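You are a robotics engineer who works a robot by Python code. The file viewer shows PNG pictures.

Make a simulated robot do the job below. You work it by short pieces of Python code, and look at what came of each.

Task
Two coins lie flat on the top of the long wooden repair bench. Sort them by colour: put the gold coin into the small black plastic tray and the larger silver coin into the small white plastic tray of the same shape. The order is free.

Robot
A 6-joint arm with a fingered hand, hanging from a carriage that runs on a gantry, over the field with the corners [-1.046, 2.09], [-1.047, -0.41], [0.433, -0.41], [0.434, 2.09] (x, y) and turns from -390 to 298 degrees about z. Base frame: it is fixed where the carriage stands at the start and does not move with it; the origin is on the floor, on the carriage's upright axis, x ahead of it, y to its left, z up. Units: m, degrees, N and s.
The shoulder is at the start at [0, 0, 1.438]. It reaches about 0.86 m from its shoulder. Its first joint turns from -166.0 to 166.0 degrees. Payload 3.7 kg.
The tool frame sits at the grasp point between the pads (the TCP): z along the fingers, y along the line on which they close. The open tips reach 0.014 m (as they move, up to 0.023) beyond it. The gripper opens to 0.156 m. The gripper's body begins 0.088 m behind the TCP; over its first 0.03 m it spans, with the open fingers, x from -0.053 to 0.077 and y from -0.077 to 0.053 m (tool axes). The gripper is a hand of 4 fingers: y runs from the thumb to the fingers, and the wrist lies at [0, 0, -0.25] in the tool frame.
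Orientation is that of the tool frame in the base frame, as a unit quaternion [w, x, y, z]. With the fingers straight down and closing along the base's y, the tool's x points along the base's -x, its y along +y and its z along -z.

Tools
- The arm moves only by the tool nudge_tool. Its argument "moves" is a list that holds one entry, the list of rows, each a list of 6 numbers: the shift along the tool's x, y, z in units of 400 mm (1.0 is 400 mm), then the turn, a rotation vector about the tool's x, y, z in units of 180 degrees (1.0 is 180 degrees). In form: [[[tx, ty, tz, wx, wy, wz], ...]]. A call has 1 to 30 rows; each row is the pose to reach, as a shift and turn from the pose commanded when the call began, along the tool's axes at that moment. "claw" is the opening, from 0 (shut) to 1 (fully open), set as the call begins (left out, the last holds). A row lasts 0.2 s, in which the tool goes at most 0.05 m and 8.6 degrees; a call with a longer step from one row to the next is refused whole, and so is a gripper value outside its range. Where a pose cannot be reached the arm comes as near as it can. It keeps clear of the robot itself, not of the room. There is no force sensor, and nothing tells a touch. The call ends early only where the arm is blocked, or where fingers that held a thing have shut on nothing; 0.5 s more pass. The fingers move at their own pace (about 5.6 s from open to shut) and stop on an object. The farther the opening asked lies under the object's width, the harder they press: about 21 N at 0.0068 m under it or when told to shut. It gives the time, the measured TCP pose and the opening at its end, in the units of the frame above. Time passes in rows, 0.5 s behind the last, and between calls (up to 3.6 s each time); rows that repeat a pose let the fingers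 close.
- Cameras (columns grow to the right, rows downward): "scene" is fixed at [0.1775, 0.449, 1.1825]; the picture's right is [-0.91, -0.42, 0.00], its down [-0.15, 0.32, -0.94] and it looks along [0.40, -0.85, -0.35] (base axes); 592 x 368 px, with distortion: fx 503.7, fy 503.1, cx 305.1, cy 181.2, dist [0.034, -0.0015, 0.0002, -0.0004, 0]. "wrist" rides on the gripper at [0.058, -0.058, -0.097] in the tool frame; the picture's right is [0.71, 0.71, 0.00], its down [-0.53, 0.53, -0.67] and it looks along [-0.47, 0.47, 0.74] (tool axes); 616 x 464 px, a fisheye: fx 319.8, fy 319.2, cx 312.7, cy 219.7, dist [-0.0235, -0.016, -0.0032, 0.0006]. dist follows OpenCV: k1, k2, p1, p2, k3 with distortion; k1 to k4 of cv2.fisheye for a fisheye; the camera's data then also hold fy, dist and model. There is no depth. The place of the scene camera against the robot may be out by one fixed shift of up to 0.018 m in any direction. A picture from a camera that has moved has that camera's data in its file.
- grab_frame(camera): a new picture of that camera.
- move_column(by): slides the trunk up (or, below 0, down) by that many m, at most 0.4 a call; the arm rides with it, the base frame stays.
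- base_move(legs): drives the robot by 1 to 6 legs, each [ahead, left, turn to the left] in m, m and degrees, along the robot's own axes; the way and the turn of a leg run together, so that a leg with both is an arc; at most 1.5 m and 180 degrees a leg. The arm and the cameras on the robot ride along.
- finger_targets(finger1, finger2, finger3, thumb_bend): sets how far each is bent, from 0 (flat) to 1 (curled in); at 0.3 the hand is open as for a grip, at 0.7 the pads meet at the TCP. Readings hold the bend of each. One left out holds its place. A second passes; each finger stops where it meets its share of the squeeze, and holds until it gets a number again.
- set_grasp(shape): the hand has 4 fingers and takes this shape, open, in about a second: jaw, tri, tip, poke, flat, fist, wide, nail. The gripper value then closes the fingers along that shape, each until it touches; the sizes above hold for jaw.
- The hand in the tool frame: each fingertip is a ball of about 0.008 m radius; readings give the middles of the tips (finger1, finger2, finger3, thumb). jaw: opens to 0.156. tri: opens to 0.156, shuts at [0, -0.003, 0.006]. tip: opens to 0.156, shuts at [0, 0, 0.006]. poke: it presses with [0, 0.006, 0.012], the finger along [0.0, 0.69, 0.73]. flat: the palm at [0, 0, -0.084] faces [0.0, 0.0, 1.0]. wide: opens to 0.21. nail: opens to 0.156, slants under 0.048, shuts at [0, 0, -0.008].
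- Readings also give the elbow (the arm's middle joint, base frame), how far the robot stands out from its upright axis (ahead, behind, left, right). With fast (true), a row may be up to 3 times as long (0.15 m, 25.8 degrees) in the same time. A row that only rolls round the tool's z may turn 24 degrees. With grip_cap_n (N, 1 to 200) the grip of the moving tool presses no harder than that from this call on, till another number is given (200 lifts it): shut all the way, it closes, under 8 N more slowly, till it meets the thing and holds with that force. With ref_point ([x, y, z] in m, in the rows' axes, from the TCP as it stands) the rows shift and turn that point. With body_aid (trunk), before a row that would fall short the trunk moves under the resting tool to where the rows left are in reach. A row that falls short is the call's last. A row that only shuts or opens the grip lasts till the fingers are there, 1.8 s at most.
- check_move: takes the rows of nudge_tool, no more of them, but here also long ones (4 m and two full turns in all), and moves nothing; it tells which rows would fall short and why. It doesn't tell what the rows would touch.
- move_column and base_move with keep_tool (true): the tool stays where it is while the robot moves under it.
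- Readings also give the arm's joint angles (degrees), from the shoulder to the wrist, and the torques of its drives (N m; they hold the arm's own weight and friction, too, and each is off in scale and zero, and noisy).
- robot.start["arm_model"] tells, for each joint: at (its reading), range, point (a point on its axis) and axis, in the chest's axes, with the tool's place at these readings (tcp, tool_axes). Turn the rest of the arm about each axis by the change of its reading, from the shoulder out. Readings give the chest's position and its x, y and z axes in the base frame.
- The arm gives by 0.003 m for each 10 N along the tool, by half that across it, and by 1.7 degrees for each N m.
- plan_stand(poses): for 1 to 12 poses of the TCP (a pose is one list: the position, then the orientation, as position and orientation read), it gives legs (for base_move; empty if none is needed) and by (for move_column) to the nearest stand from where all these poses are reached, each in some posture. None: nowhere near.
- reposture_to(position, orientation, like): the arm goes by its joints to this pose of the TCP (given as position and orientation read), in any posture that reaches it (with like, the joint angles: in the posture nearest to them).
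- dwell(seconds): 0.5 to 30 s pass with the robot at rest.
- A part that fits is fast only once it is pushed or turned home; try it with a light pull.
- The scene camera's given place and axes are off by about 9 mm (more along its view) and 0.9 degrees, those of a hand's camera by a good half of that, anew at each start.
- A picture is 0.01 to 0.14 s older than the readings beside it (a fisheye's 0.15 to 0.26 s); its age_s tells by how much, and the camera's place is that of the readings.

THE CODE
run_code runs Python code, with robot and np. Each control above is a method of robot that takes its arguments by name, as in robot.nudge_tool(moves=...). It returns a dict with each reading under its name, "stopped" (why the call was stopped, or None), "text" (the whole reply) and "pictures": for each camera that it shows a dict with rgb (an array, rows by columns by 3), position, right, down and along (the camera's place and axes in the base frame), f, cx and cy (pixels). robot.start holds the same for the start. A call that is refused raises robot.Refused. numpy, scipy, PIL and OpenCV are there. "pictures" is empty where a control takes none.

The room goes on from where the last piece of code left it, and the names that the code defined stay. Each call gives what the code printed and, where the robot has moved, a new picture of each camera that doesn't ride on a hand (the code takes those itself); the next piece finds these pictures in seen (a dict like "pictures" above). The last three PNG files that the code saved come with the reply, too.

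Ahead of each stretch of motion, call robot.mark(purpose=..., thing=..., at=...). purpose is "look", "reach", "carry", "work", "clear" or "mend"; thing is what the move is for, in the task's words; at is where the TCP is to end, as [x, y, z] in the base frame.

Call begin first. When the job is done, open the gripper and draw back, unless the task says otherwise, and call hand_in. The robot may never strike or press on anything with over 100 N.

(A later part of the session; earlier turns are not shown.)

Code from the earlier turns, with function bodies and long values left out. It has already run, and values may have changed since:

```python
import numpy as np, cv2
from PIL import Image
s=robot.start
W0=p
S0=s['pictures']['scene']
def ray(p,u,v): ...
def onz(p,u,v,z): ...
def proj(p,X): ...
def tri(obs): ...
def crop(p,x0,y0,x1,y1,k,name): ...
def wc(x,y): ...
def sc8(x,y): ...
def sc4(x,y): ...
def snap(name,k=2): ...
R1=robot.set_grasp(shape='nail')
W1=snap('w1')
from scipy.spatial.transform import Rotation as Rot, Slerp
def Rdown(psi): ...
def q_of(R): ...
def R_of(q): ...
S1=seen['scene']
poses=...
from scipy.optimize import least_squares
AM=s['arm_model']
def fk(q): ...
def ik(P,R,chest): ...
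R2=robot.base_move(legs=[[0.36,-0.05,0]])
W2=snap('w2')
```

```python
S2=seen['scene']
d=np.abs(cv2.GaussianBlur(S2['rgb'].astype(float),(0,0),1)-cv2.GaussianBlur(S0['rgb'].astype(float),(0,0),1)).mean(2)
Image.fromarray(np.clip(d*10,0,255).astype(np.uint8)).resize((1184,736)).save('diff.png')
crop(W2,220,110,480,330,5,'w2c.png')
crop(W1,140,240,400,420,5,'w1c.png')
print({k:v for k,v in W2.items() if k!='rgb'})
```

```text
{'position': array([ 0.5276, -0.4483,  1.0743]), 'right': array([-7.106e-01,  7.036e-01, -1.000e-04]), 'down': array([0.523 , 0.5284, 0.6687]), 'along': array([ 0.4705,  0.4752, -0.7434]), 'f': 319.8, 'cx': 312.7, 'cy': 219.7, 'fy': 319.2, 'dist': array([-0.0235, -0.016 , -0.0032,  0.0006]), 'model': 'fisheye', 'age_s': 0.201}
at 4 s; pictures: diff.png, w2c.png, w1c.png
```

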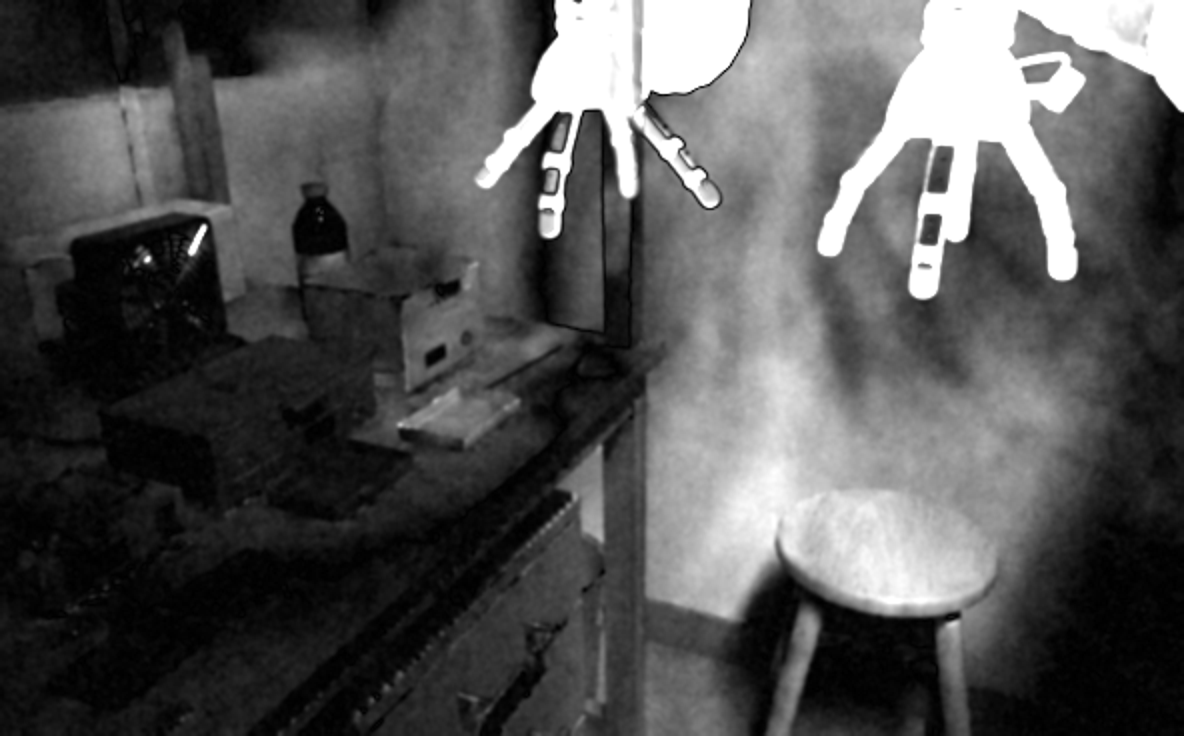

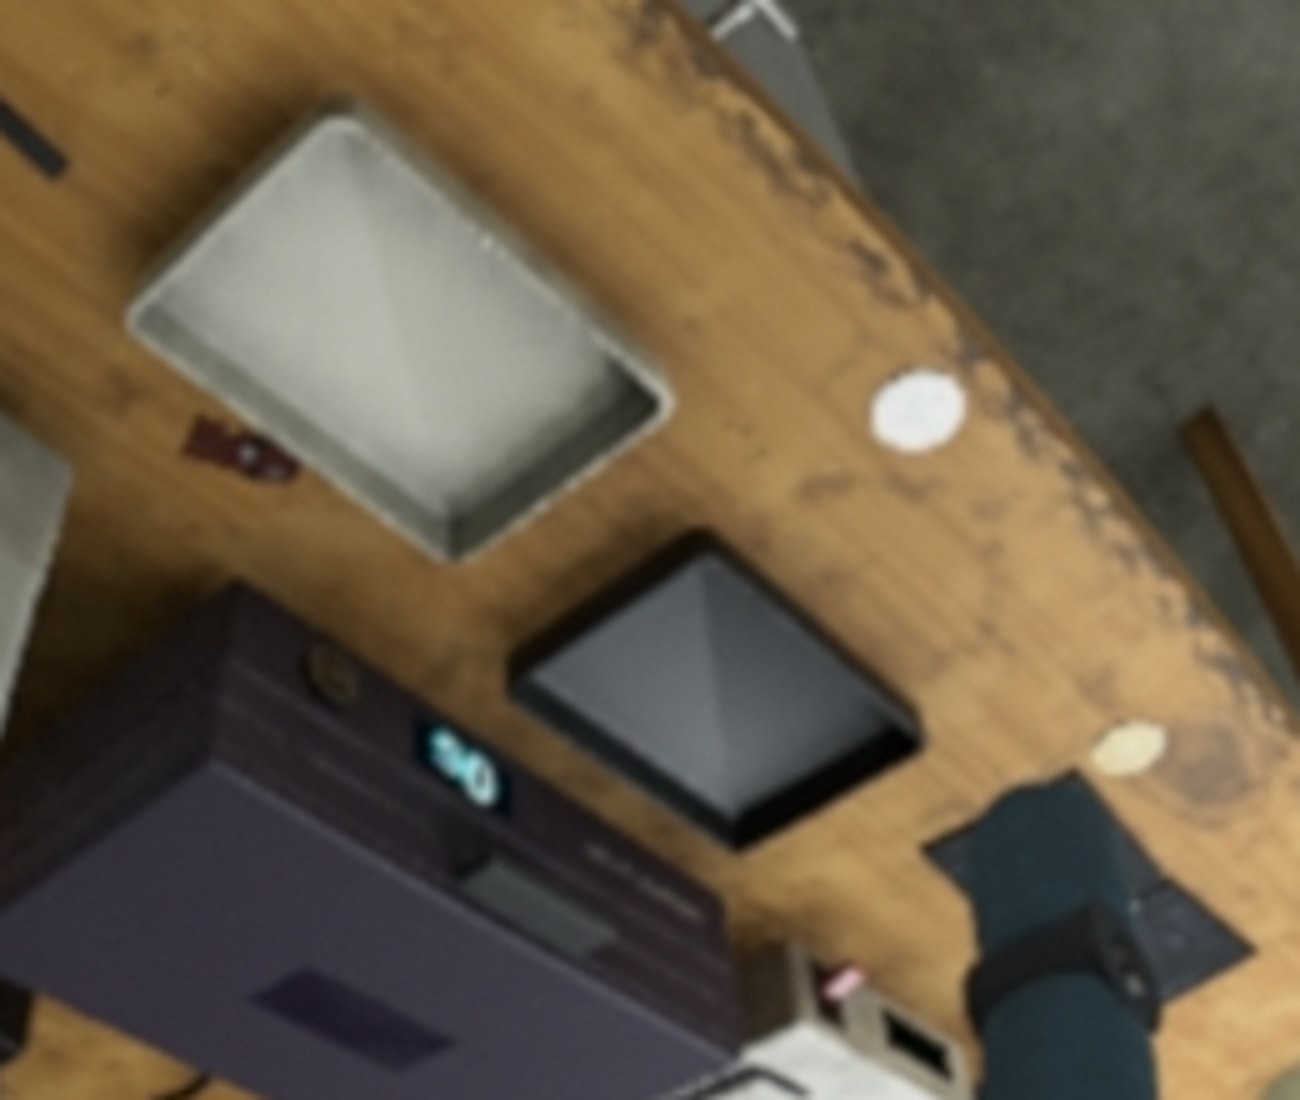

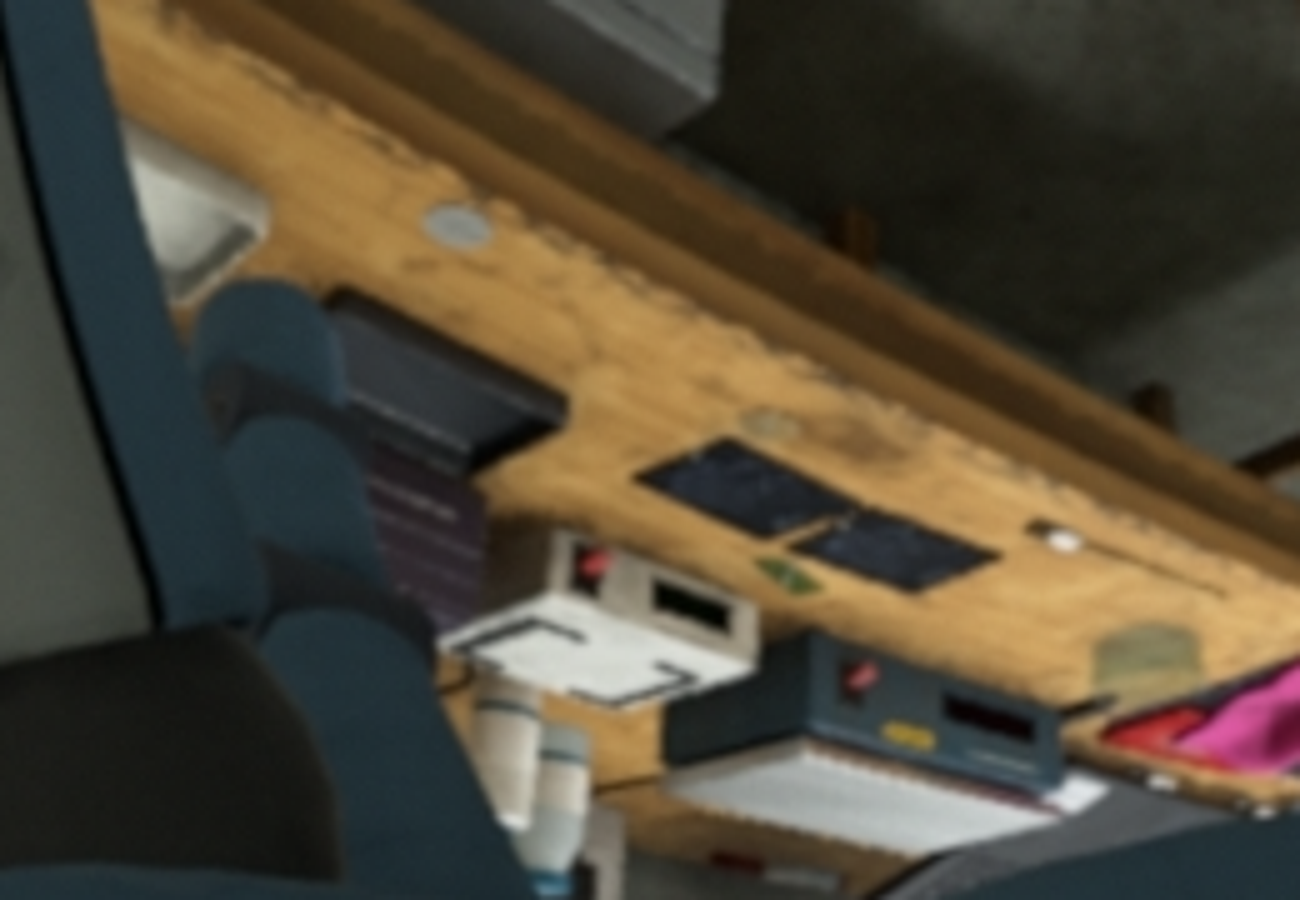

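```python
def w2c(x,y): return (220+(x+.5)/5-.5,110+(y+.5)/5-.5)
OBS={
'gold':{'S':sc8(402,871),'W1':wc(770,424),'W2':w2c(1129,748)},
'silver':{'S':sc8(994,503),'W1':wc(458,226),'W2':w2c(918,410)},
'bat1a':{'S':sc4(612,537),'W1':wc(727,436),'W2':w2c(1076,768)},
'bat1b':{'S':sc4(496,494),'W1':wc(634,478),'W2':w2c(920,849)},
'bat2a':{'S':sc4(234,825),'W1':wc(1002,556),'W2':w2c(1258,952)},
'red':{'S':sc4(349,452),'W1':wc(594,562),'W2':w2c(843,981)},
'blk_fl':{'S':sc8(465,595),'W1':wc(566,418),'W2':w2c(922,742)},
'wht_fl':{'S':sc8(965,315),'W1':wc(265,228),'W2':w2c(670,404)},
'wht_bl':{'S':sc8(714,262),'W1':wc(180,305),'W2':w2c(453,562)},
}
CAM={'S':S0,'W1':W1,'W2':W2}
for k,o in OBS.items():
    X,e=tri([(CAM[c],*o[c]) for c in ('W1','W2')]);print(k,X.round(4),np.round(e,4))
crop(S2,220,0,380,130,7,'s2c.png')
crop(S0,380,0,580,160,6,'s0c.png')
```

```text
gold [ 0.6352 -0.0347  0.7585] [0.0005 0.0005]
silver [ 0.6119 -0.2005  0.7594] [0. 0.]
bat1a [ 0.6525 -0.0424  0.7606] [0.0003 0.0003]
bat1b [ 0.7142 -0.0422  0.7585] [0.0003 0.0003]
bat2a [0.6522 0.1262 0.7616] [0.0008 0.0008]
red [ 0.762  -0.0252  0.7803] [0.0004 0.0004]
blk_fl [ 0.6775 -0.1036  0.7694] [0.0008 0.0008]
wht_fl [ 0.652  -0.2536  0.771 ] [0. 0.]
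wht_bl [ 0.7242 -0.2538  0.7723] [0.0007 0.0007]
at 4 s; pictures: s2c.png, s0c.png
```

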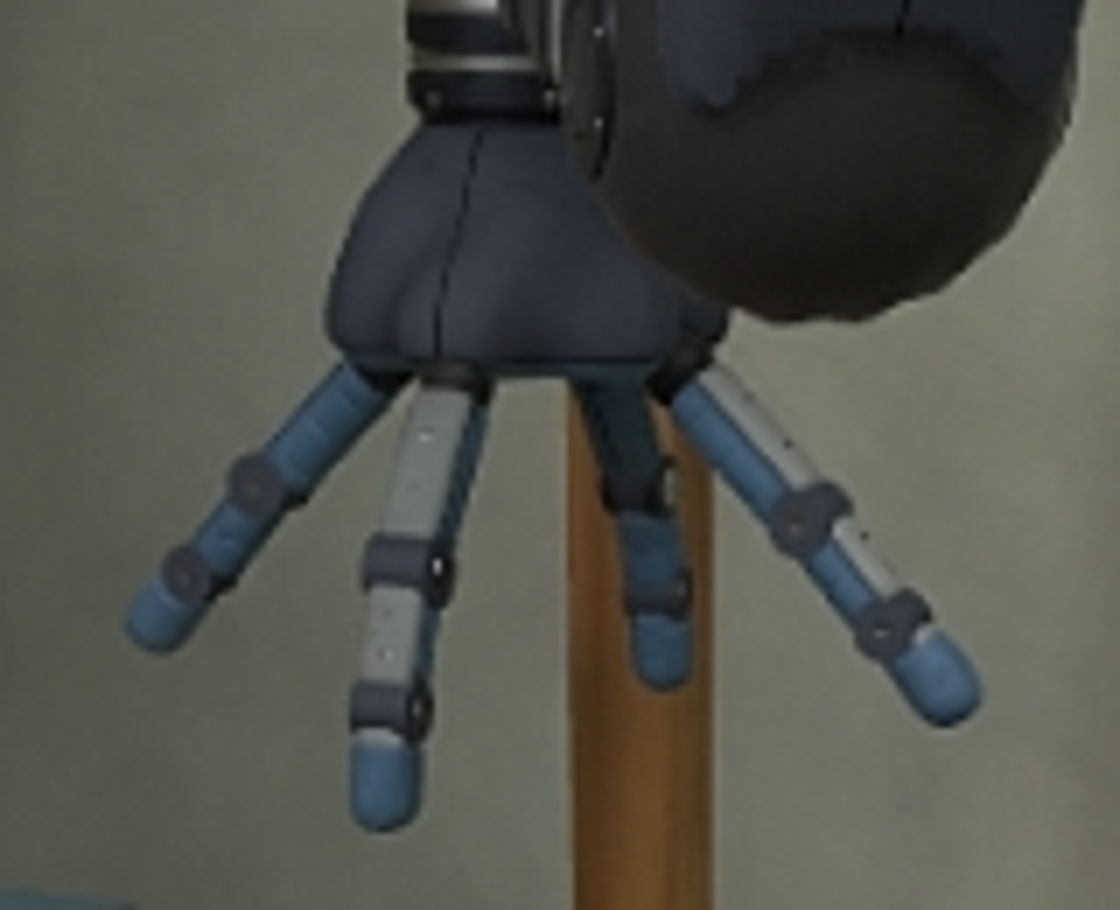

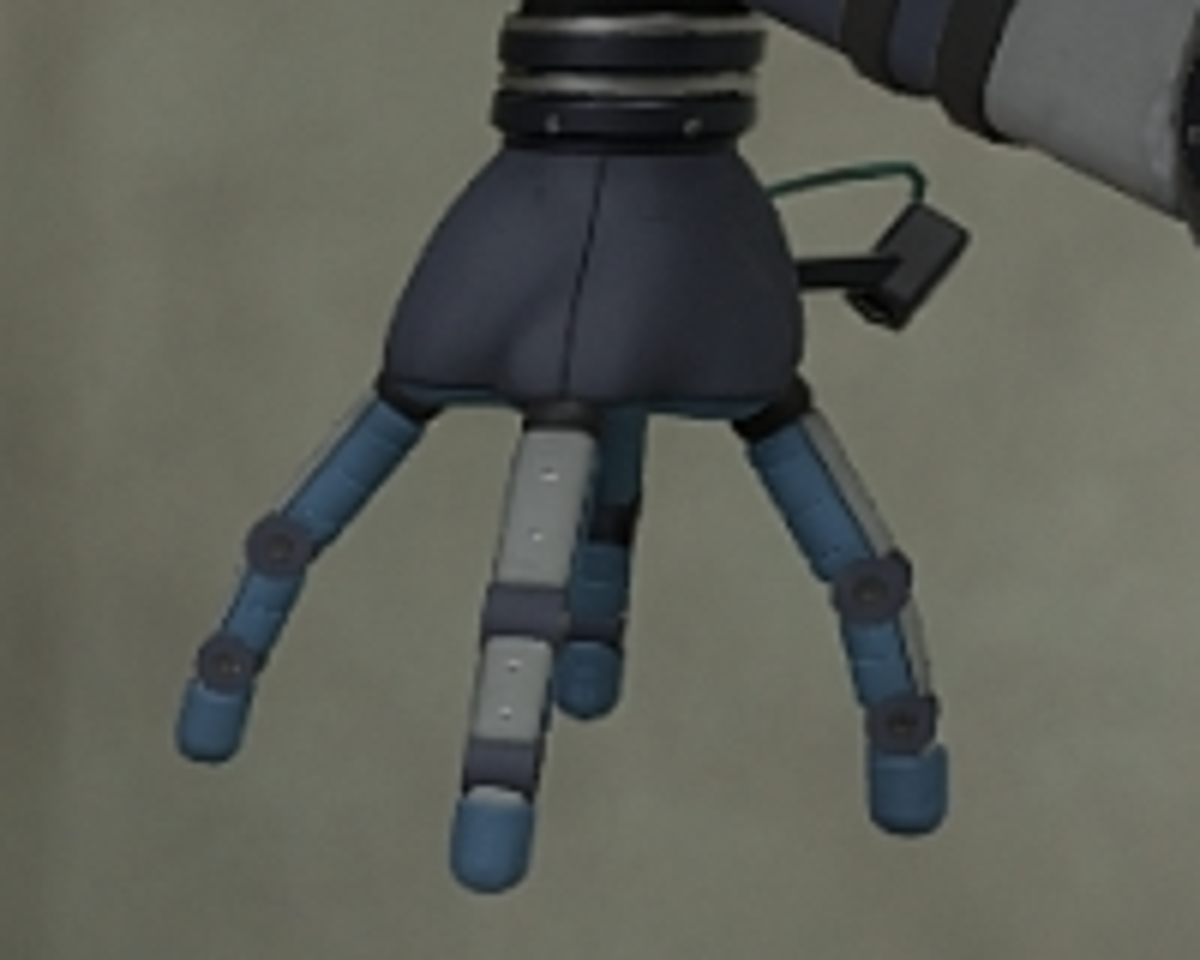

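```python
from scipy.interpolate import CubicSpline
from math import comb
def bez(ctrl,n,ease=True):
    ctrl=np.array(ctrl,float);m=len(ctrl)-1
    u=np.linspace(0,1,400)
    C=sum(comb(m,i)*(u**i*(1-u)**(m-i))[:,None]*ctrl[i] for i in range(m+1))
    L=np.r_[0,np.cumsum(np.linalg.norm(np.diff(C,axis=0),axis=1))];L/=L[-1]
    t=np.arange(1,n+1)/n
    e=(1-np.cos(np.pi*t))/2 if ease else t
    return np.stack([np.interp(e,L,C[:,k]) for k in range(3)],1),e
def rows_from(cur,Ps,Rs):
    p0=np.array(cur['position']);R0=R_of(cur['orientation'])
    return [[float(v) for v in np.r_[R0.inv().apply(p-p0)/0.4,(R0.inv()*R).as_rotvec()/np.pi]] for p,R in zip(Ps,Rs)]
def slerp(Ra,Rb,e): return [Ra*Rot.from_rotvec((Ra.inv()*Rb).as_rotvec()*x) for x in e]
cur=R2
Ps,e=bez([cur['position'],[0.565,-0.25,0.89],[0.58,-0.1,0.865],[0.628,-0.038,0.85]],20)
rows=rows_from(cur,Ps,slerp(R_of(cur['orientation']),Rdown(-17),e))
print(Ps.round(3))
print(robot.check_move(moves=[rows])['text'])
```

```text
[[ 0.586 -0.389  0.975]
 [ 0.585 -0.383  0.972]
 [ 0.584 -0.373  0.966]
 [ 0.582 -0.359  0.958]
 [ 0.58  -0.342  0.949]
 [ 0.579 -0.321  0.939]
 [ 0.577 -0.298  0.928]
 [ 0.577 -0.272  0.917]
 [ 0.577 -0.245  0.906]
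 [ 0.578 -0.216  0.896]
 [ 0.581 -0.188  0.887]
 [ 0.585 -0.159  0.879]
 [ 0.59  -0.133  0.872]
 [ 0.596 -0.108  0.866]
 [ 0.602 -0.087  0.861]
 [ 0.61  -0.069  0.857]
 [ 0.617 -0.055  0.854]
 [ 0.623 -0.046  0.852]
 [ 0.627 -0.04   0.85 ]
 [ 0.628 -0.038  0.85 ]]
every row is in reach
fingertips at the last pose, as now bent (base frame): [[0.516, -0.004, 0.862], [0.651, 0.045, 0.845], [0.737, -0.071, 0.863], [0.602, -0.12, 0.845]]
at 4 s; pictures: scene
```

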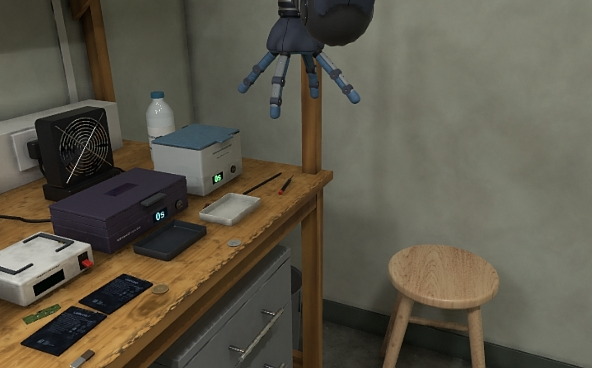

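```python
def top(p,cx,cy,z,half,res,hy=None):
    hy=hy or half
    # picture: up = +x, right = -y
    xs=cx+half-(np.arange(int(round(2*half/res)))+.5)*res; ys=cy+hy-(np.arange(int(round(2*hy/res)))+.5)*res
    X,Y=np.meshgrid(xs,ys,indexing='ij')
    uv=proj(p,np.stack([X.ravel(),Y.ravel(),np.full(X.size,z)],1)).astype(np.float32)
    return cv2.remap(p['rgb'],uv[:,0].reshape(X.shape),uv[:,1].reshape(X.shape),cv2.INTER_CUBIC)
ims=[np.hstack([top(p,*c,0.759,0.03,0.00015) for p in (W1,W2)]+[top(S0,*onz(S0,*OBS[k]['S'],0.772),0.03,0.00015)]) for k,c in (('gold',(0.6352,-0.0347)),('silver',(0.6119,-0.2005)))]
Image.fromarray(np.vstack(ims)).save('t.png')
```

```text
at 4 s; pictures: t.png
```

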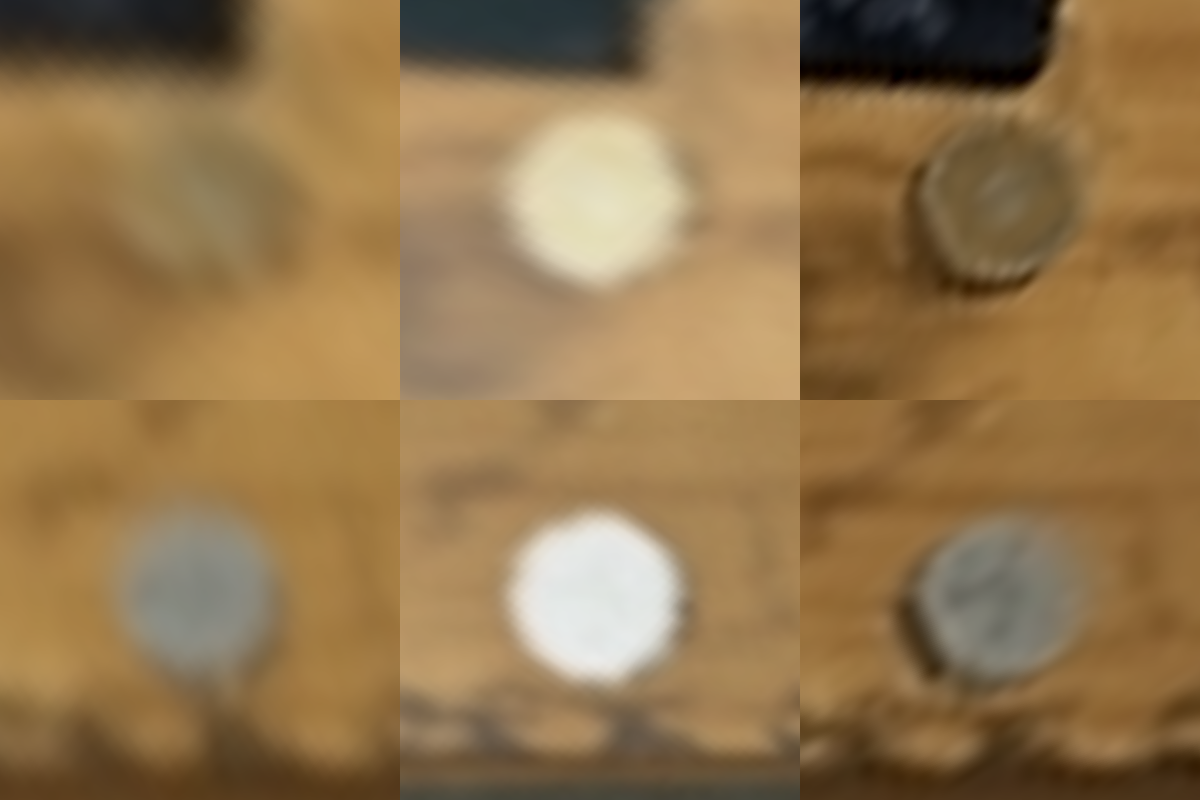

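```python
robot.mark(purpose='reach',thing='gold coin',at=[0.635,-0.035,0.758])
R3=robot.nudge_tool(moves=[rows],claw=0.035/0.156);print(R3['text'])
W3=snap('w3')
```

```text
t: 8.6
position: [0.6264, -0.0368, 0.8507]
orientation: [0.001, 0.148, 0.989, -0.001]
width: 0.0351
shape: nail
bend: [0.02, 0.66, 0.0, 0.55]
fingertips: [[0.1148, 0.0004, -0.0124], [-0.0005, 0.0252, -0.0081], [-0.1148, 0.0007, -0.0114], [-0.0002, -0.0249, -0.0075]]
joint angles: [-0.5, 1.1, 0.0, 96.8, -1.2, -97.7, -71.0]
joint torques: [1.41, 6.34, 0.35, 5.57, 0.35, -0.02, -0.29]
elbow: [0.3564, -0.0415, 1.0996]
joints allow a turn about the tool's z of: [240.0, -100.0]
trunk travel left (down, up): [-0.585, 0.094]
robot x, y, heading: [0.3177, -0.0431, 0.3]
stands out: [0.433, 0.094, 0.094, 0.094]
chest position: [0.3159, -0.0434, 1.4382]
chest axes: [[1.0, 0.0057, 0.0001], [-0.0057, 1.0, 0.0], [-0.0001, 0.0, 1.0]]
at 9 s; pictures: scene, w3.png
```

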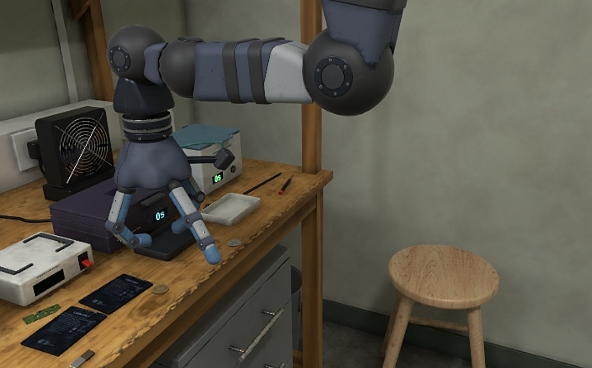

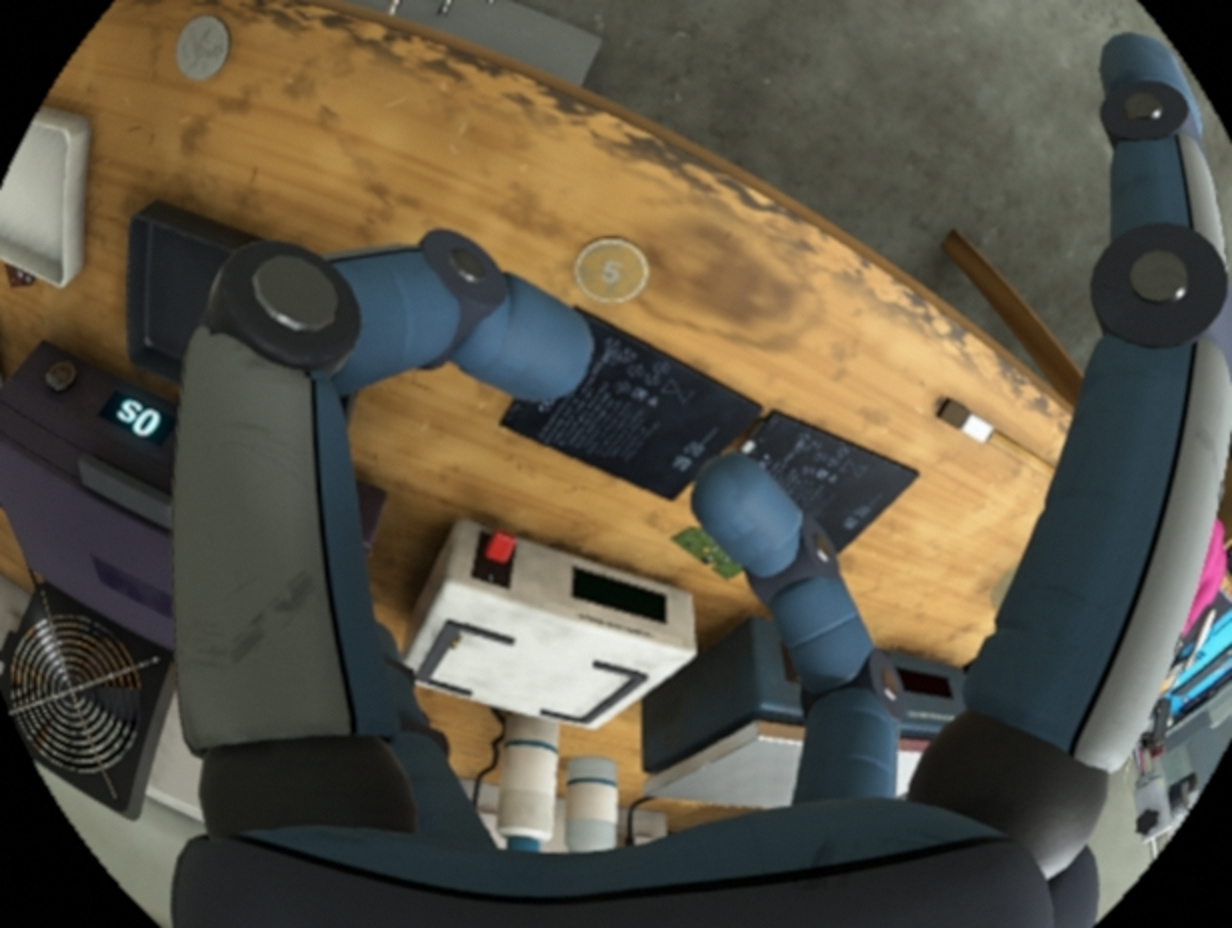

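```python
S3=seen['scene']
from scipy.ndimage import map_coordinates, gaussian_filter, gaussian_filter1d
def avg(n=6):
    ps=[robot.grab_frame(camera='wrist')['pictures']['wrist'] for _ in range(n)]
    p=dict(ps[-1]);p['rgb']=np.mean([q['rgb'] for q in ps],0).round().astype(np.uint8);return p
def edges(p,c,r,a0,a1,w=5,step=8):
    im=p['rgb'].astype(float);out=[]
    for a in np.radians(np.arange(a0,a1+.1,step)):
        rr=np.arange(r-w,r+w,.1);x=c[0]+rr*np.cos(a);y=c[1]+rr*np.sin(a)
        pr=np.stack([map_coordinates(im[...,k],[y,x],order=1) for k in range(3)],1)
        g=np.linalg.norm(gaussian_filter1d(pr,6,axis=0,order=1,mode='nearest'),axis=1);i=g.argmax();out.append((x[i],y[i]))
    return np.array(out)
def tile(p,c,pts,h=36,k=5,pts2=None):
    x0=int(c[0])-h;y0=int(c[1])-h
    im=cv2.copyMakeBorder(p['rgb'],60,60,60,60,cv2.BORDER_CONSTANT)[y0+60:y0+60+2*h,x0+60:x0+60+2*h]
    im=cv2.resize(im,None,fx=k,fy=k,interpolation=cv2.INTER_CUBIC)
    for P,col in((pts,(255,0,0)),(pts2,(0,255,0))):
        if P is None: continue
        for x,y in P: cv2.circle(im,(int(round((x-x0+.5)*k-.5)),int(round((y-y0+.5)*k-.5))),1,col,-1)
    return im
TIPS=[(W0,(494,61),21,160,310,[0.086,0,0.006]),(W0,(429,281),15,190,340,[0,0.086,0.006]),(W0,(213,281),15,190,350,[-0.086,0,0.006]),(W2,(150,59),22,235,380,[0,-0.086,0.006]),
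(W2,(568,35),18,170,310,[0.115,0,-0.0115]),(W3,(367,249),21,130,290,[0,0.0252,-0.0078]),(W3,(271,175),26,-50,110,[0,-0.0252,-0.0078])]
TE=[edges(p,c,r,a0,a1,w=4) for p,c,r,a0,a1,_ in TIPS]
t=[tile(T[0],T[1],E) for T,E in zip(TIPS,TE)]
GE=edges(W3,(305.5,134.5),17.5,0,352,w=3)
t.append(tile(W3,(305,135),GE))
Image.fromarray(np.vstack([np.hstack(t[:4]),np.hstack(t[4:])])).save('t.png')
crop(W3,220,100,480,320,5,'w3c.png')
crop(W3,0,0,200,220,5,'w3d.png')
```

```text
at 9 s; pictures: t.png, w3c.png, w3d.png
```

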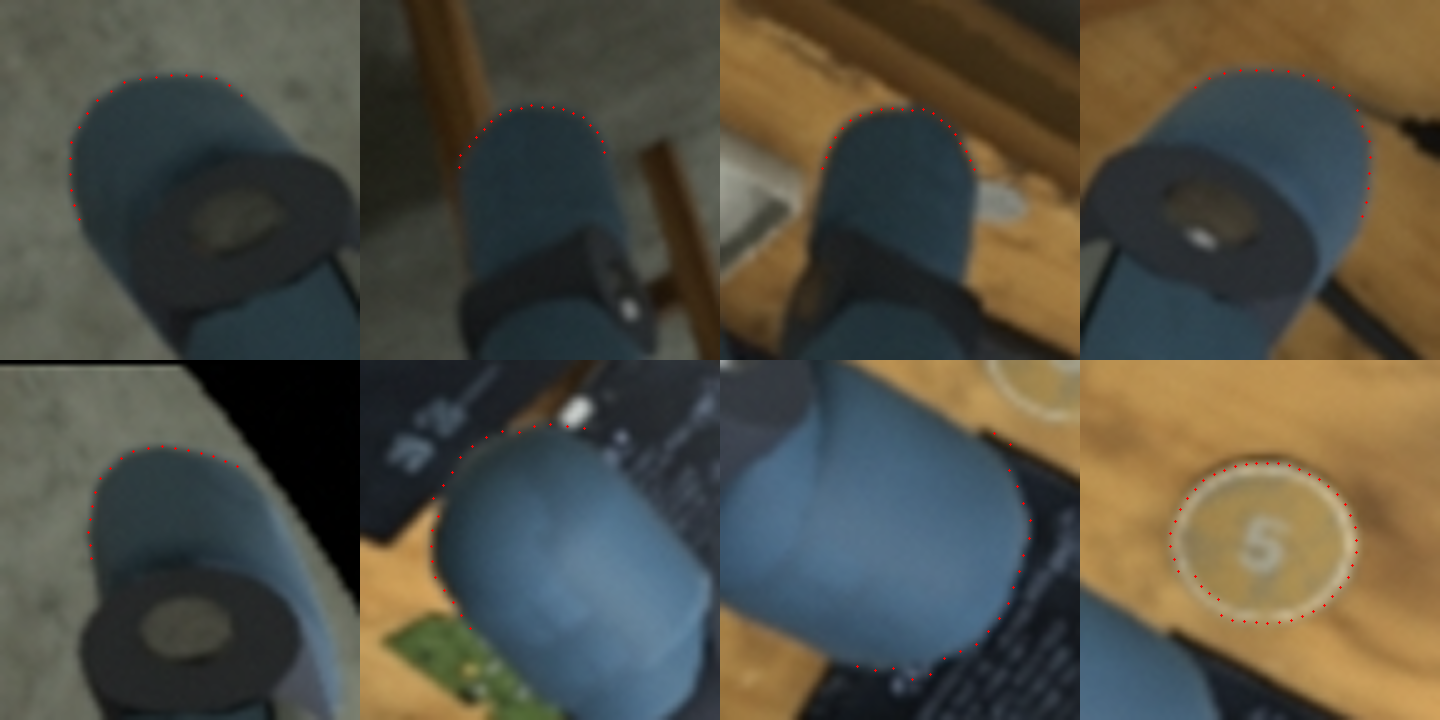

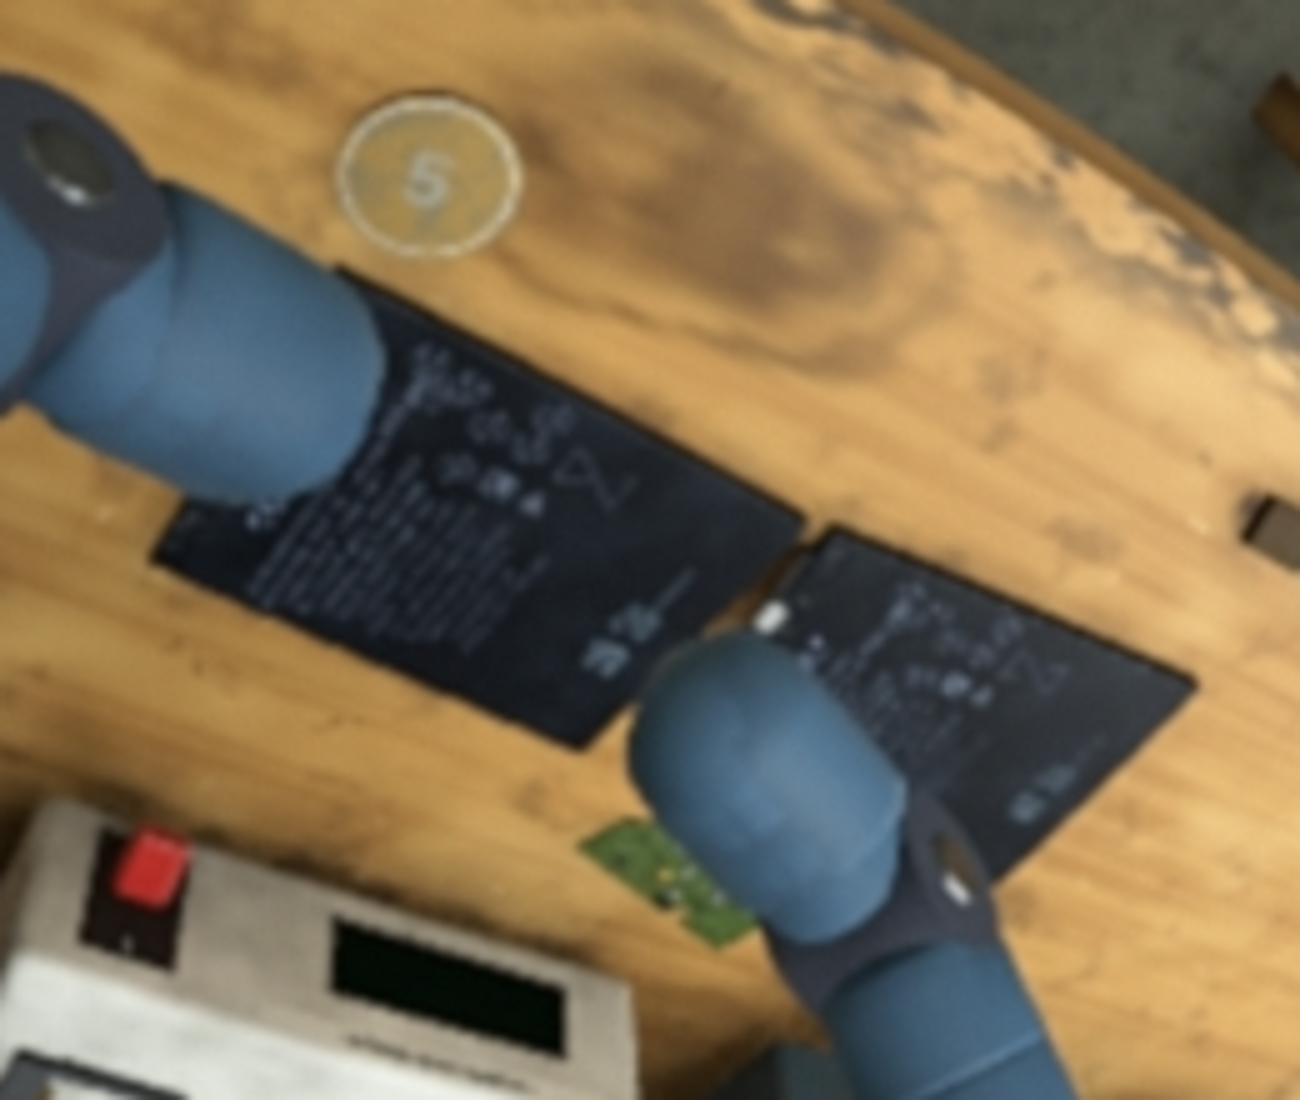

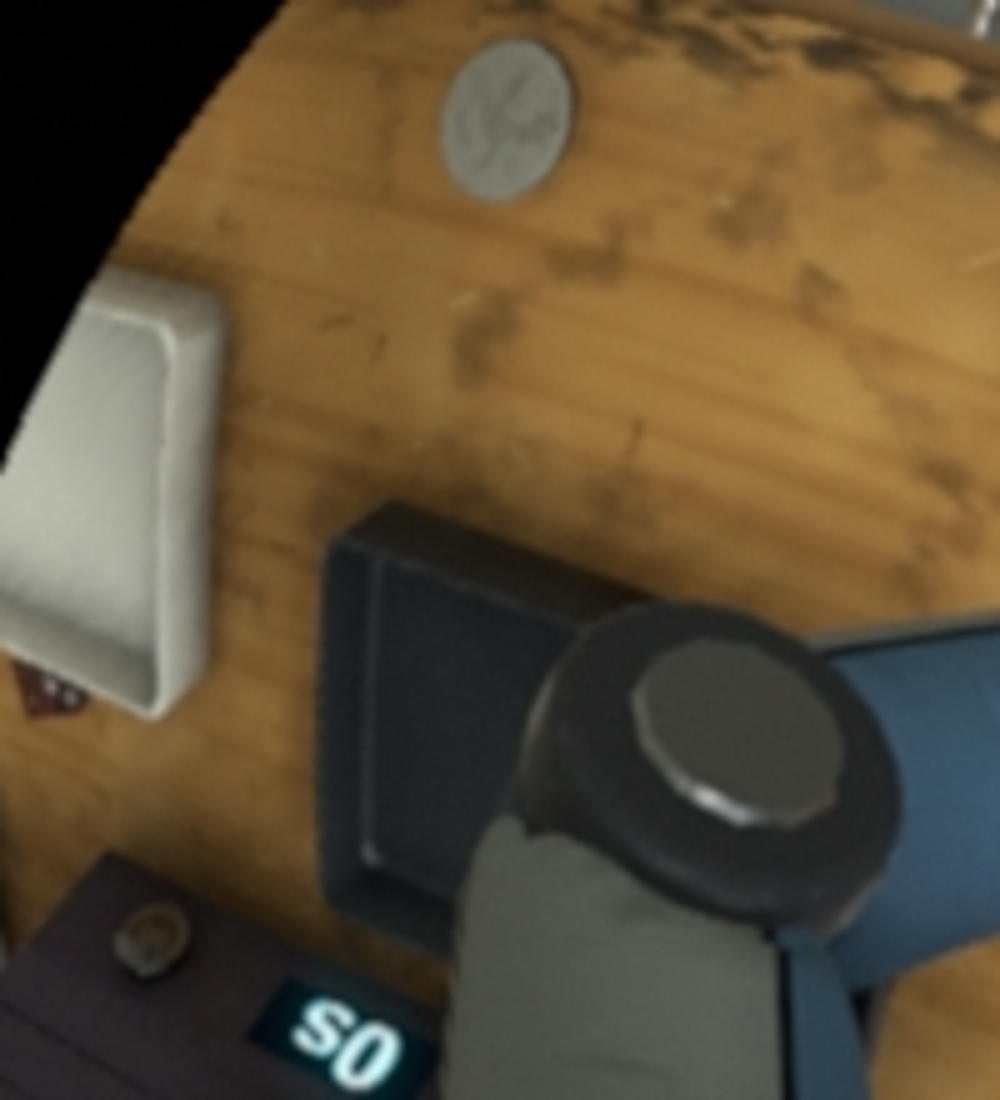

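```python
def cr(x0,y0,k): return lambda x,y:(x0+(x+.5)/k-.5,y0+(y+.5)/k-.5)
w3c=cr(220,100,5);w3d=cr(0,0,5)
OBS['gold']['W3']=w3c(430,177);OBS['silver']['W3']=w3d(506,120)
OBS['bat1b']['W3']=w3c(148,560);OBS['bat2a']['W3']=w3c(1200,685);OBS['red']['W3']=w3c(153,866)
OBS['wht_fl']['W3']=w3d(170,328);OBS['wht_bl']['W3']=w3d(155,714)
OBS['bat1c']={'S':sc4(314,607),'W1':wc(768,540),'W3':w3c(583,750)}
OBS['button']={'S':sc8(555,195),'W2':w2c(333,672),'W3':w3d(152,938)}
OBS['blk_br_floor']={'S':sc8(520,372),'W3':w3d(370,858)}
OBS['purp_r']={'S':sc8(625,215),'W2':w2c(240,578),'W3':w3d(108,852)}
CAM['W3']=W3;RD={'W1':R1,'W2':R2,'W3':R3}
s6=cr(380,0,6);s7=cr(220,0,7)
jaw=np.array([[0.086,0,0.006],[0,0.086,0.006],[-0.086,0,0.006],[0,-0.086,0.006]]);nl=jaw.copy();nl[0]=[.115,0,-.0115];nl[2]=[-.115,0,-.0115]
STIP=[(np.array(s['position'])+R_of(s['orientation']).apply(jaw),np.array([s6(908,797),s6(490,853),s6(209,731),s6(587,685)])),
(np.array(R2['position'])+R_of(R2['orientation']).apply(nl),np.array([s7(945,690),s7(384,796),s7(157,622),s7(662,660)]))]
def adj(p,d):
    M=np.stack([p['right'],p['down'],p['along']],1);q=dict(p)
    q['position']=p['position']+M@d[:3];M=M@Rot.from_rotvec(d[3:6]).as_matrix()
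    q['right'],q['down'],q['along']=M.T;return q
def intool(p,r):
    R=R_of(r['orientation']).inv();q=dict(p);q['position']=R.apply(p['position']-np.array(r['position']))
    for k in('right','down','along'):q[k]=R.apply(p[k])
    return q
for k in RD: q=intool(CAM[k],RD[k]);print(q['position'].round(4),q['right'].round(4),q['along'].round(4))
WT=dict(W3)
for kk in('position','right','down','along'): WT[kk]=np.mean([intool(CAM[k],RD[k])[kk] for k in RD],0)
def camrays(p,E):
    K=np.array([[p['f'],0,p['cx']],[0,p['fy'],p['cy']],[0,0,1.]])
    n=cv2.fisheye.undistortPoints(np.array(E,float)[None],K,np.array(p['dist'],float))[0]
    d=np.c_[n,np.ones(len(n))];return d/np.linalg.norm(d,axis=1)[:,None]
TR=[camrays(W3,E) for E in TE]
def bundle(wt=1.0,verbose=True):
    names=list(OBS);views=[c for c in CAM if c!='S']
    X0=np.array([tri([(CAM[c],*uv) for c,uv in OBS[n].items()])[0] for n in names])
    def unpack(x):
        cams={'S':adj(S0,x[6:12])}
        for i,v in enumerate(views): cams[v]=adj(adj(CAM[v],x[13+6*i:19+6*i]),x[:6])
        return cams,x[13+6*len(views):].reshape(-1,3)
    def f(x):
        cams,X=unpack(x);r=[x[:3]/.004,x[3:6]/.008,x[6:9]/.015,x[9:12]/.015,[(x[12]-.008)/.001]]
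        for i,v in enumerate(views): r+=[x[13+6*i:16+6*i]/(.002 if v=='W1' else .0005),x[16+6*i:19+6*i]/.002]
        for n,P in zip(names,X):
            for c,uv in OBS[n].items(): r.append((proj(cams[c],P)[0]-uv)/(0.3 if n in('gold','silver') else 0.7))
        for T,uv in STIP: r.append(((proj(cams['S'],T)-uv)/0.8).ravel())
        w=adj(WT,x[:6]);M=np.stack([w['right'],w['down'],w['along']],1)
        for T,D in zip(TIPS,TR):
            v=np.array(T[5])-w['position'];r.append(wt*(np.linalg.norm(np.cross(D@M.T,v),axis=1)-x[12])/0.0010)
        return np.concatenate(r)
    x0=np.r_[np.zeros(12),.008,np.zeros(6*len(views)),X0.ravel()]
    o=least_squares(f,x0,loss='soft_l1',x_scale=.001);cams,X=unpack(o.x)
    sd=np.sqrt(np.diag(np.linalg.inv(o.jac.T@o.jac)))
    if verbose:
        print('cost',o.cost,len(o.fun),'wrist',o.x[:6].round(4),'scene',o.x[6:12].round(4),'r',o.x[12].round(4))
        for i,n in enumerate(names): print(n,X[i].round(4),sd[13+6*len(views):].reshape(-1,3)[i].round(4),{c:(proj(cams[c],X[i])[0]-uv).round(1).tolist() for c,uv in OBS[n].items()})
    return o.x,cams,dict(zip(names,X))
xb,CB,PT=bundle(0.01)
xb,CB,PT=bundle()
```

```text
[ 0.0577 -0.0584 -0.0973] [ 7.079e-01  7.063e-01 -1.000e-04] [-0.4714  0.4726  0.7445]
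[ 0.0586 -0.057  -0.0977] [7.078e-01 7.064e-01 1.000e-04] [-0.4724  0.4733  0.7434]
[ 0.0581 -0.0592 -0.0965] [0.7075 0.7068 0.0009] [-0.4728  0.4724  0.7439]
cost 10.994476498704522 275 wrist [-0.0049  0.0016  0.0004  0.0009 -0.0085  0.0007] scene [-0.0009 -0.0017  0.0038 -0.0216  0.0032  0.0081] r 0.008
gold [ 0.6434 -0.0416  0.7596] [0.0021 0.0028 0.0027] {'S': [0.2, 0.2], 'W1': [-0.2, 0.2], 'W2': [-0.0, -0.0], 'W3': [0.0, 0.1]}
silver [ 0.6196 -0.2056  0.7599] [0.0019 0.0031 0.0021] {'S': [-0.2, 0.1], 'W1': [0.3, -0.1], 'W2': [-0.1, 0.1], 'W3': [-0.1, -0.1]}
bat1a [ 0.6618 -0.0471  0.7599] [0.0023 0.003  0.0027] {'S': [0.0, -0.1], 'W1': [0.3, -0.1], 'W2': [-0.2, 0.1]}
bat1b [ 0.7216 -0.0511  0.761 ] [0.0023 0.0028 0.0027] {'S': [0.1, -0.0], 'W1': [-0.7, -0.0], 'W2': [-0.0, 0.4], 'W3': [0.2, -0.2]}
bat2a [0.6621 0.1219 0.7602] [0.0024 0.0026 0.0032] {'S': [-0.6, -0.6], 'W1': [0.4, -0.0], 'W2': [0.0, -0.2], 'W3': [-0.1, -0.4]}
red [ 0.7713 -0.0298  0.7794] [0.0025 0.0027 0.0028] {'S': [0.1, 0.1], 'W1': [0.6, -0.3], 'W2': [-0.0, -0.1], 'W3': [-0.2, 0.2]}
blk_fl [ 0.6843 -0.1112  0.7718] [0.0022 0.003  0.0026] {'S': [-0.1, 0.1], 'W1': [-0.2, 0.5], 'W2': [0.1, -0.3]}
wht_fl [ 0.6579 -0.26    0.7736] [0.002 0.003 0.002] {'S': [1.2, -0.0], 'W1': [-0.1, 0.1], 'W2': [0.2, -0.2], 'W3': [0.2, 0.5]}
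wht_bl [ 0.7305 -0.2604  0.774 ] [0.002  0.0029 0.0021] {'S': [0.2, -0.4], 'W1': [-0.1, -0.5], 'W2': [0.1, 0.2], 'W3': [0.2, 0.1]}
bat1c [0.7276 0.031  0.7603] [0.0026 0.0027 0.003 ] {'S': [0.0, 0.0], 'W1': [-0.7, 0.1], 'W3': [0.2, -0.0]}
button [ 0.7763 -0.2602  0.782 ] [0.0021 0.0029 0.0022] {'S': [-0.0, 0.2], 'W2': [-0.1, 0.2], 'W3': [-0.1, -0.1]}
blk_br_floor [ 0.7536 -0.2138  0.7613] [0.0042 0.0041 0.0039] {'S': [-0.4, -0.3], 'W3': [0.0, -0.2]}
purp_r [ 0.7809 -0.2909  0.7646] [0.0021 0.0029 0.0022] {'S': [-0.1, -0.6], 'W2': [0.0, -0.1], 'W3': [0.2, -0.1]}
cost 20.809067356774243 275 wrist [-0.0027  0.0032  0.0022  0.     -0.0096  0.    ] scene [-0.0019 -0.0025  0.0005 -0.0229  0.0032  0.009 ] r 0.0086
gold [ 0.6441 -0.0391  0.76  ] [0.0009 0.0007 0.0012] {'S': [0.1, 0.2], 'W1': [-0.2, 0.2], 'W2': [0.0, -0.0], 'W3': [0.0, 0.0]}
silver [ 0.6202 -0.203   0.7602] [0.0008 0.0008 0.0009] {'S': [-0.4, 0.1], 'W1': [0.3, -0.1], 'W2': [-0.1, 0.1], 'W3': [-0.2, -0.1]}
bat1a [ 0.6624 -0.0447  0.7602] [0.0013 0.0012 0.0014] {'S': [0.0, -0.1], 'W1': [0.3, -0.1], 'W2': [-0.2, 0.1]}
bat1b [ 0.7222 -0.0487  0.7614] [0.0013 0.0009 0.0014] {'S': [0.1, 0.0], 'W1': [-0.7, -0.0], 'W2': [-0.0, 0.4], 'W3': [0.2, -0.1]}
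bat2a [0.6631 0.1242 0.7602] [0.0012 0.0014 0.0015] {'S': [-0.5, -0.5], 'W1': [0.3, -0.1], 'W2': [-0.1, -0.2], 'W3': [0.0, -0.3]}
red [ 0.7719 -0.0274  0.7797] [0.0015 0.001  0.0014] {'S': [0.2, 0.2], 'W1': [0.6, -0.3], 'W2': [-0.1, -0.1], 'W3': [-0.1, 0.4]}
blk_fl [ 0.6848 -0.1088  0.7722] [0.0012 0.0012 0.0014] {'S': [-0.1, 0.1], 'W1': [-0.2, 0.5], 'W2': [0.1, -0.3]}
wht_fl [ 0.6585 -0.2573  0.774 ] [0.001  0.0009 0.0011] {'S': [0.9, -0.0], 'W1': [-0.1, 0.1], 'W2': [0.1, -0.3], 'W3': [0.2, 0.4]}
wht_bl [ 0.7309 -0.2577  0.7745] [0.0011 0.0009 0.0012] {'S': [0.0, -0.4], 'W1': [-0.0, -0.5], 'W2': [0.1, 0.2], 'W3': [0.1, 0.0]}
bat1c [0.7285 0.0333 0.7604] [0.0014 0.0011 0.0015] {'S': [0.2, 0.1], 'W1': [-0.8, 0.0], 'W3': [0.2, 0.1]}
button [ 0.7766 -0.2575  0.7826] [0.0013 0.001  0.0013] {'S': [-0.1, 0.2], 'W2': [-0.0, 0.2], 'W3': [-0.1, -0.2]}
blk_br_floor [ 0.7539 -0.2111  0.7619] [0.004  0.0031 0.0036] {'S': [-0.5, -0.3], 'W3': [0.0, -0.2]}
purp_r [ 0.7812 -0.2882  0.7652] [0.0014 0.0011 0.0015] {'S': [-0.2, -0.6], 'W2': [0.0, -0.2], 'W3': [0.2, -0.1]}
at 9 s; pictures: none, as the robot has not moved
```

```python
def mapimg(p,z,marks=(),cx=0.70,cy=-0.19,hx=0.16,hy=0.28,res=0.0004):
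    im=top(p,cx,cy,z,hx,res,hy).copy()
    px=lambda x,y:(int((cy+hy-y)/res),int((cx+hx-x)/res))
    for x in np.arange(0.55,0.86,0.05):
        cv2.line(im,px(x,cy+hy),px(x,cy-hy),(255,255,0),1);cv2.putText(im,'%.2f'%x,px(x+.002,cy+hy),0,.5,(0,255,255),1)
    for y in np.arange(-0.45,0.1,0.05):
        cv2.line(im,px(cx+hx,y),px(cx-hx,y),(255,255,0),1);cv2.putText(im,'%.2f'%y,px(cx-hx+.003,y),0,.5,(0,255,255),1)
    for x,y,psi in marks:
        for v in([.115,0,0],[-.115,0,0],[0,.025,0],[0,-.025,0]):
            q=Rdown(psi).apply(v);cv2.circle(im,px(x+q[0],y+q[1]),int(.0086/res),(255,0,0),2)
    return im
mk=[(0.644,-0.039,-17),(0.620,-0.203,-17)]
Image.fromarray(mapimg(CB['W2'],0.758,mk)).save('m2.png')
Image.fromarray(mapimg(CB['W3'],0.758,mk)).save('m3.png')
Image.fromarray(mapimg(CB['S'],0.758,mk)).save('ms.png')
for n,pts,z in [('blk',[(187,525),(520,312),(773,375),(465,595)],.7735),('wht',[(712,262),(950,102),(1205,145),(965,315)],.7735)]:
    P=np.array([onz(CB['S'],*sc8(*q),z) for q in pts]);print(n,P.round(3),P.mean(0).round(3))
for n,a,b in [('purp top r',sc4(745,103),w2c(212,762)),('purp top l',sc4(425,285),w2c(738,1062)),('handle r',sc8(455,118),w2c(462,880)),('handle l',sc8(295,195),w2c(585,955))]:
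    print(n,tri([(CB['S'],*a),(CB['W2'],*b)]))
```

```text
blk [[ 0.755 -0.107  0.774]
 [ 0.756 -0.217  0.774]
 [ 0.684 -0.214  0.774]
 [ 0.683 -0.107  0.774]] [ 0.72  -0.161  0.774]
wht [[ 0.732 -0.258  0.773]
 [ 0.733 -0.364  0.774]
 [ 0.658 -0.366  0.773]
 [ 0.661 -0.257  0.774]] [ 0.696 -0.311  0.774]
purp top r (array([ 0.77893507, -0.28924586,  0.83118566]), [np.float64(0.0007000038669156922), np.float64(0.0007000038669154351)])
purp top l (array([ 0.7809881 , -0.08220544,  0.82702768]), [np.float64(0.0023575328903996436), np.float64(0.0023575328903997503)])
handle r (array([ 0.76911179, -0.21354958,  0.82581238]), [np.float64(0.004907154976436813), np.float64(0.004907154976436949)])
handle l (array([ 0.77129735, -0.16393553,  0.82609094]), [np.float64(0.004053894877854425), np.float64(0.004053894877854392)])
at 9 s; pictures: m2.png, m3.png, ms.png
```

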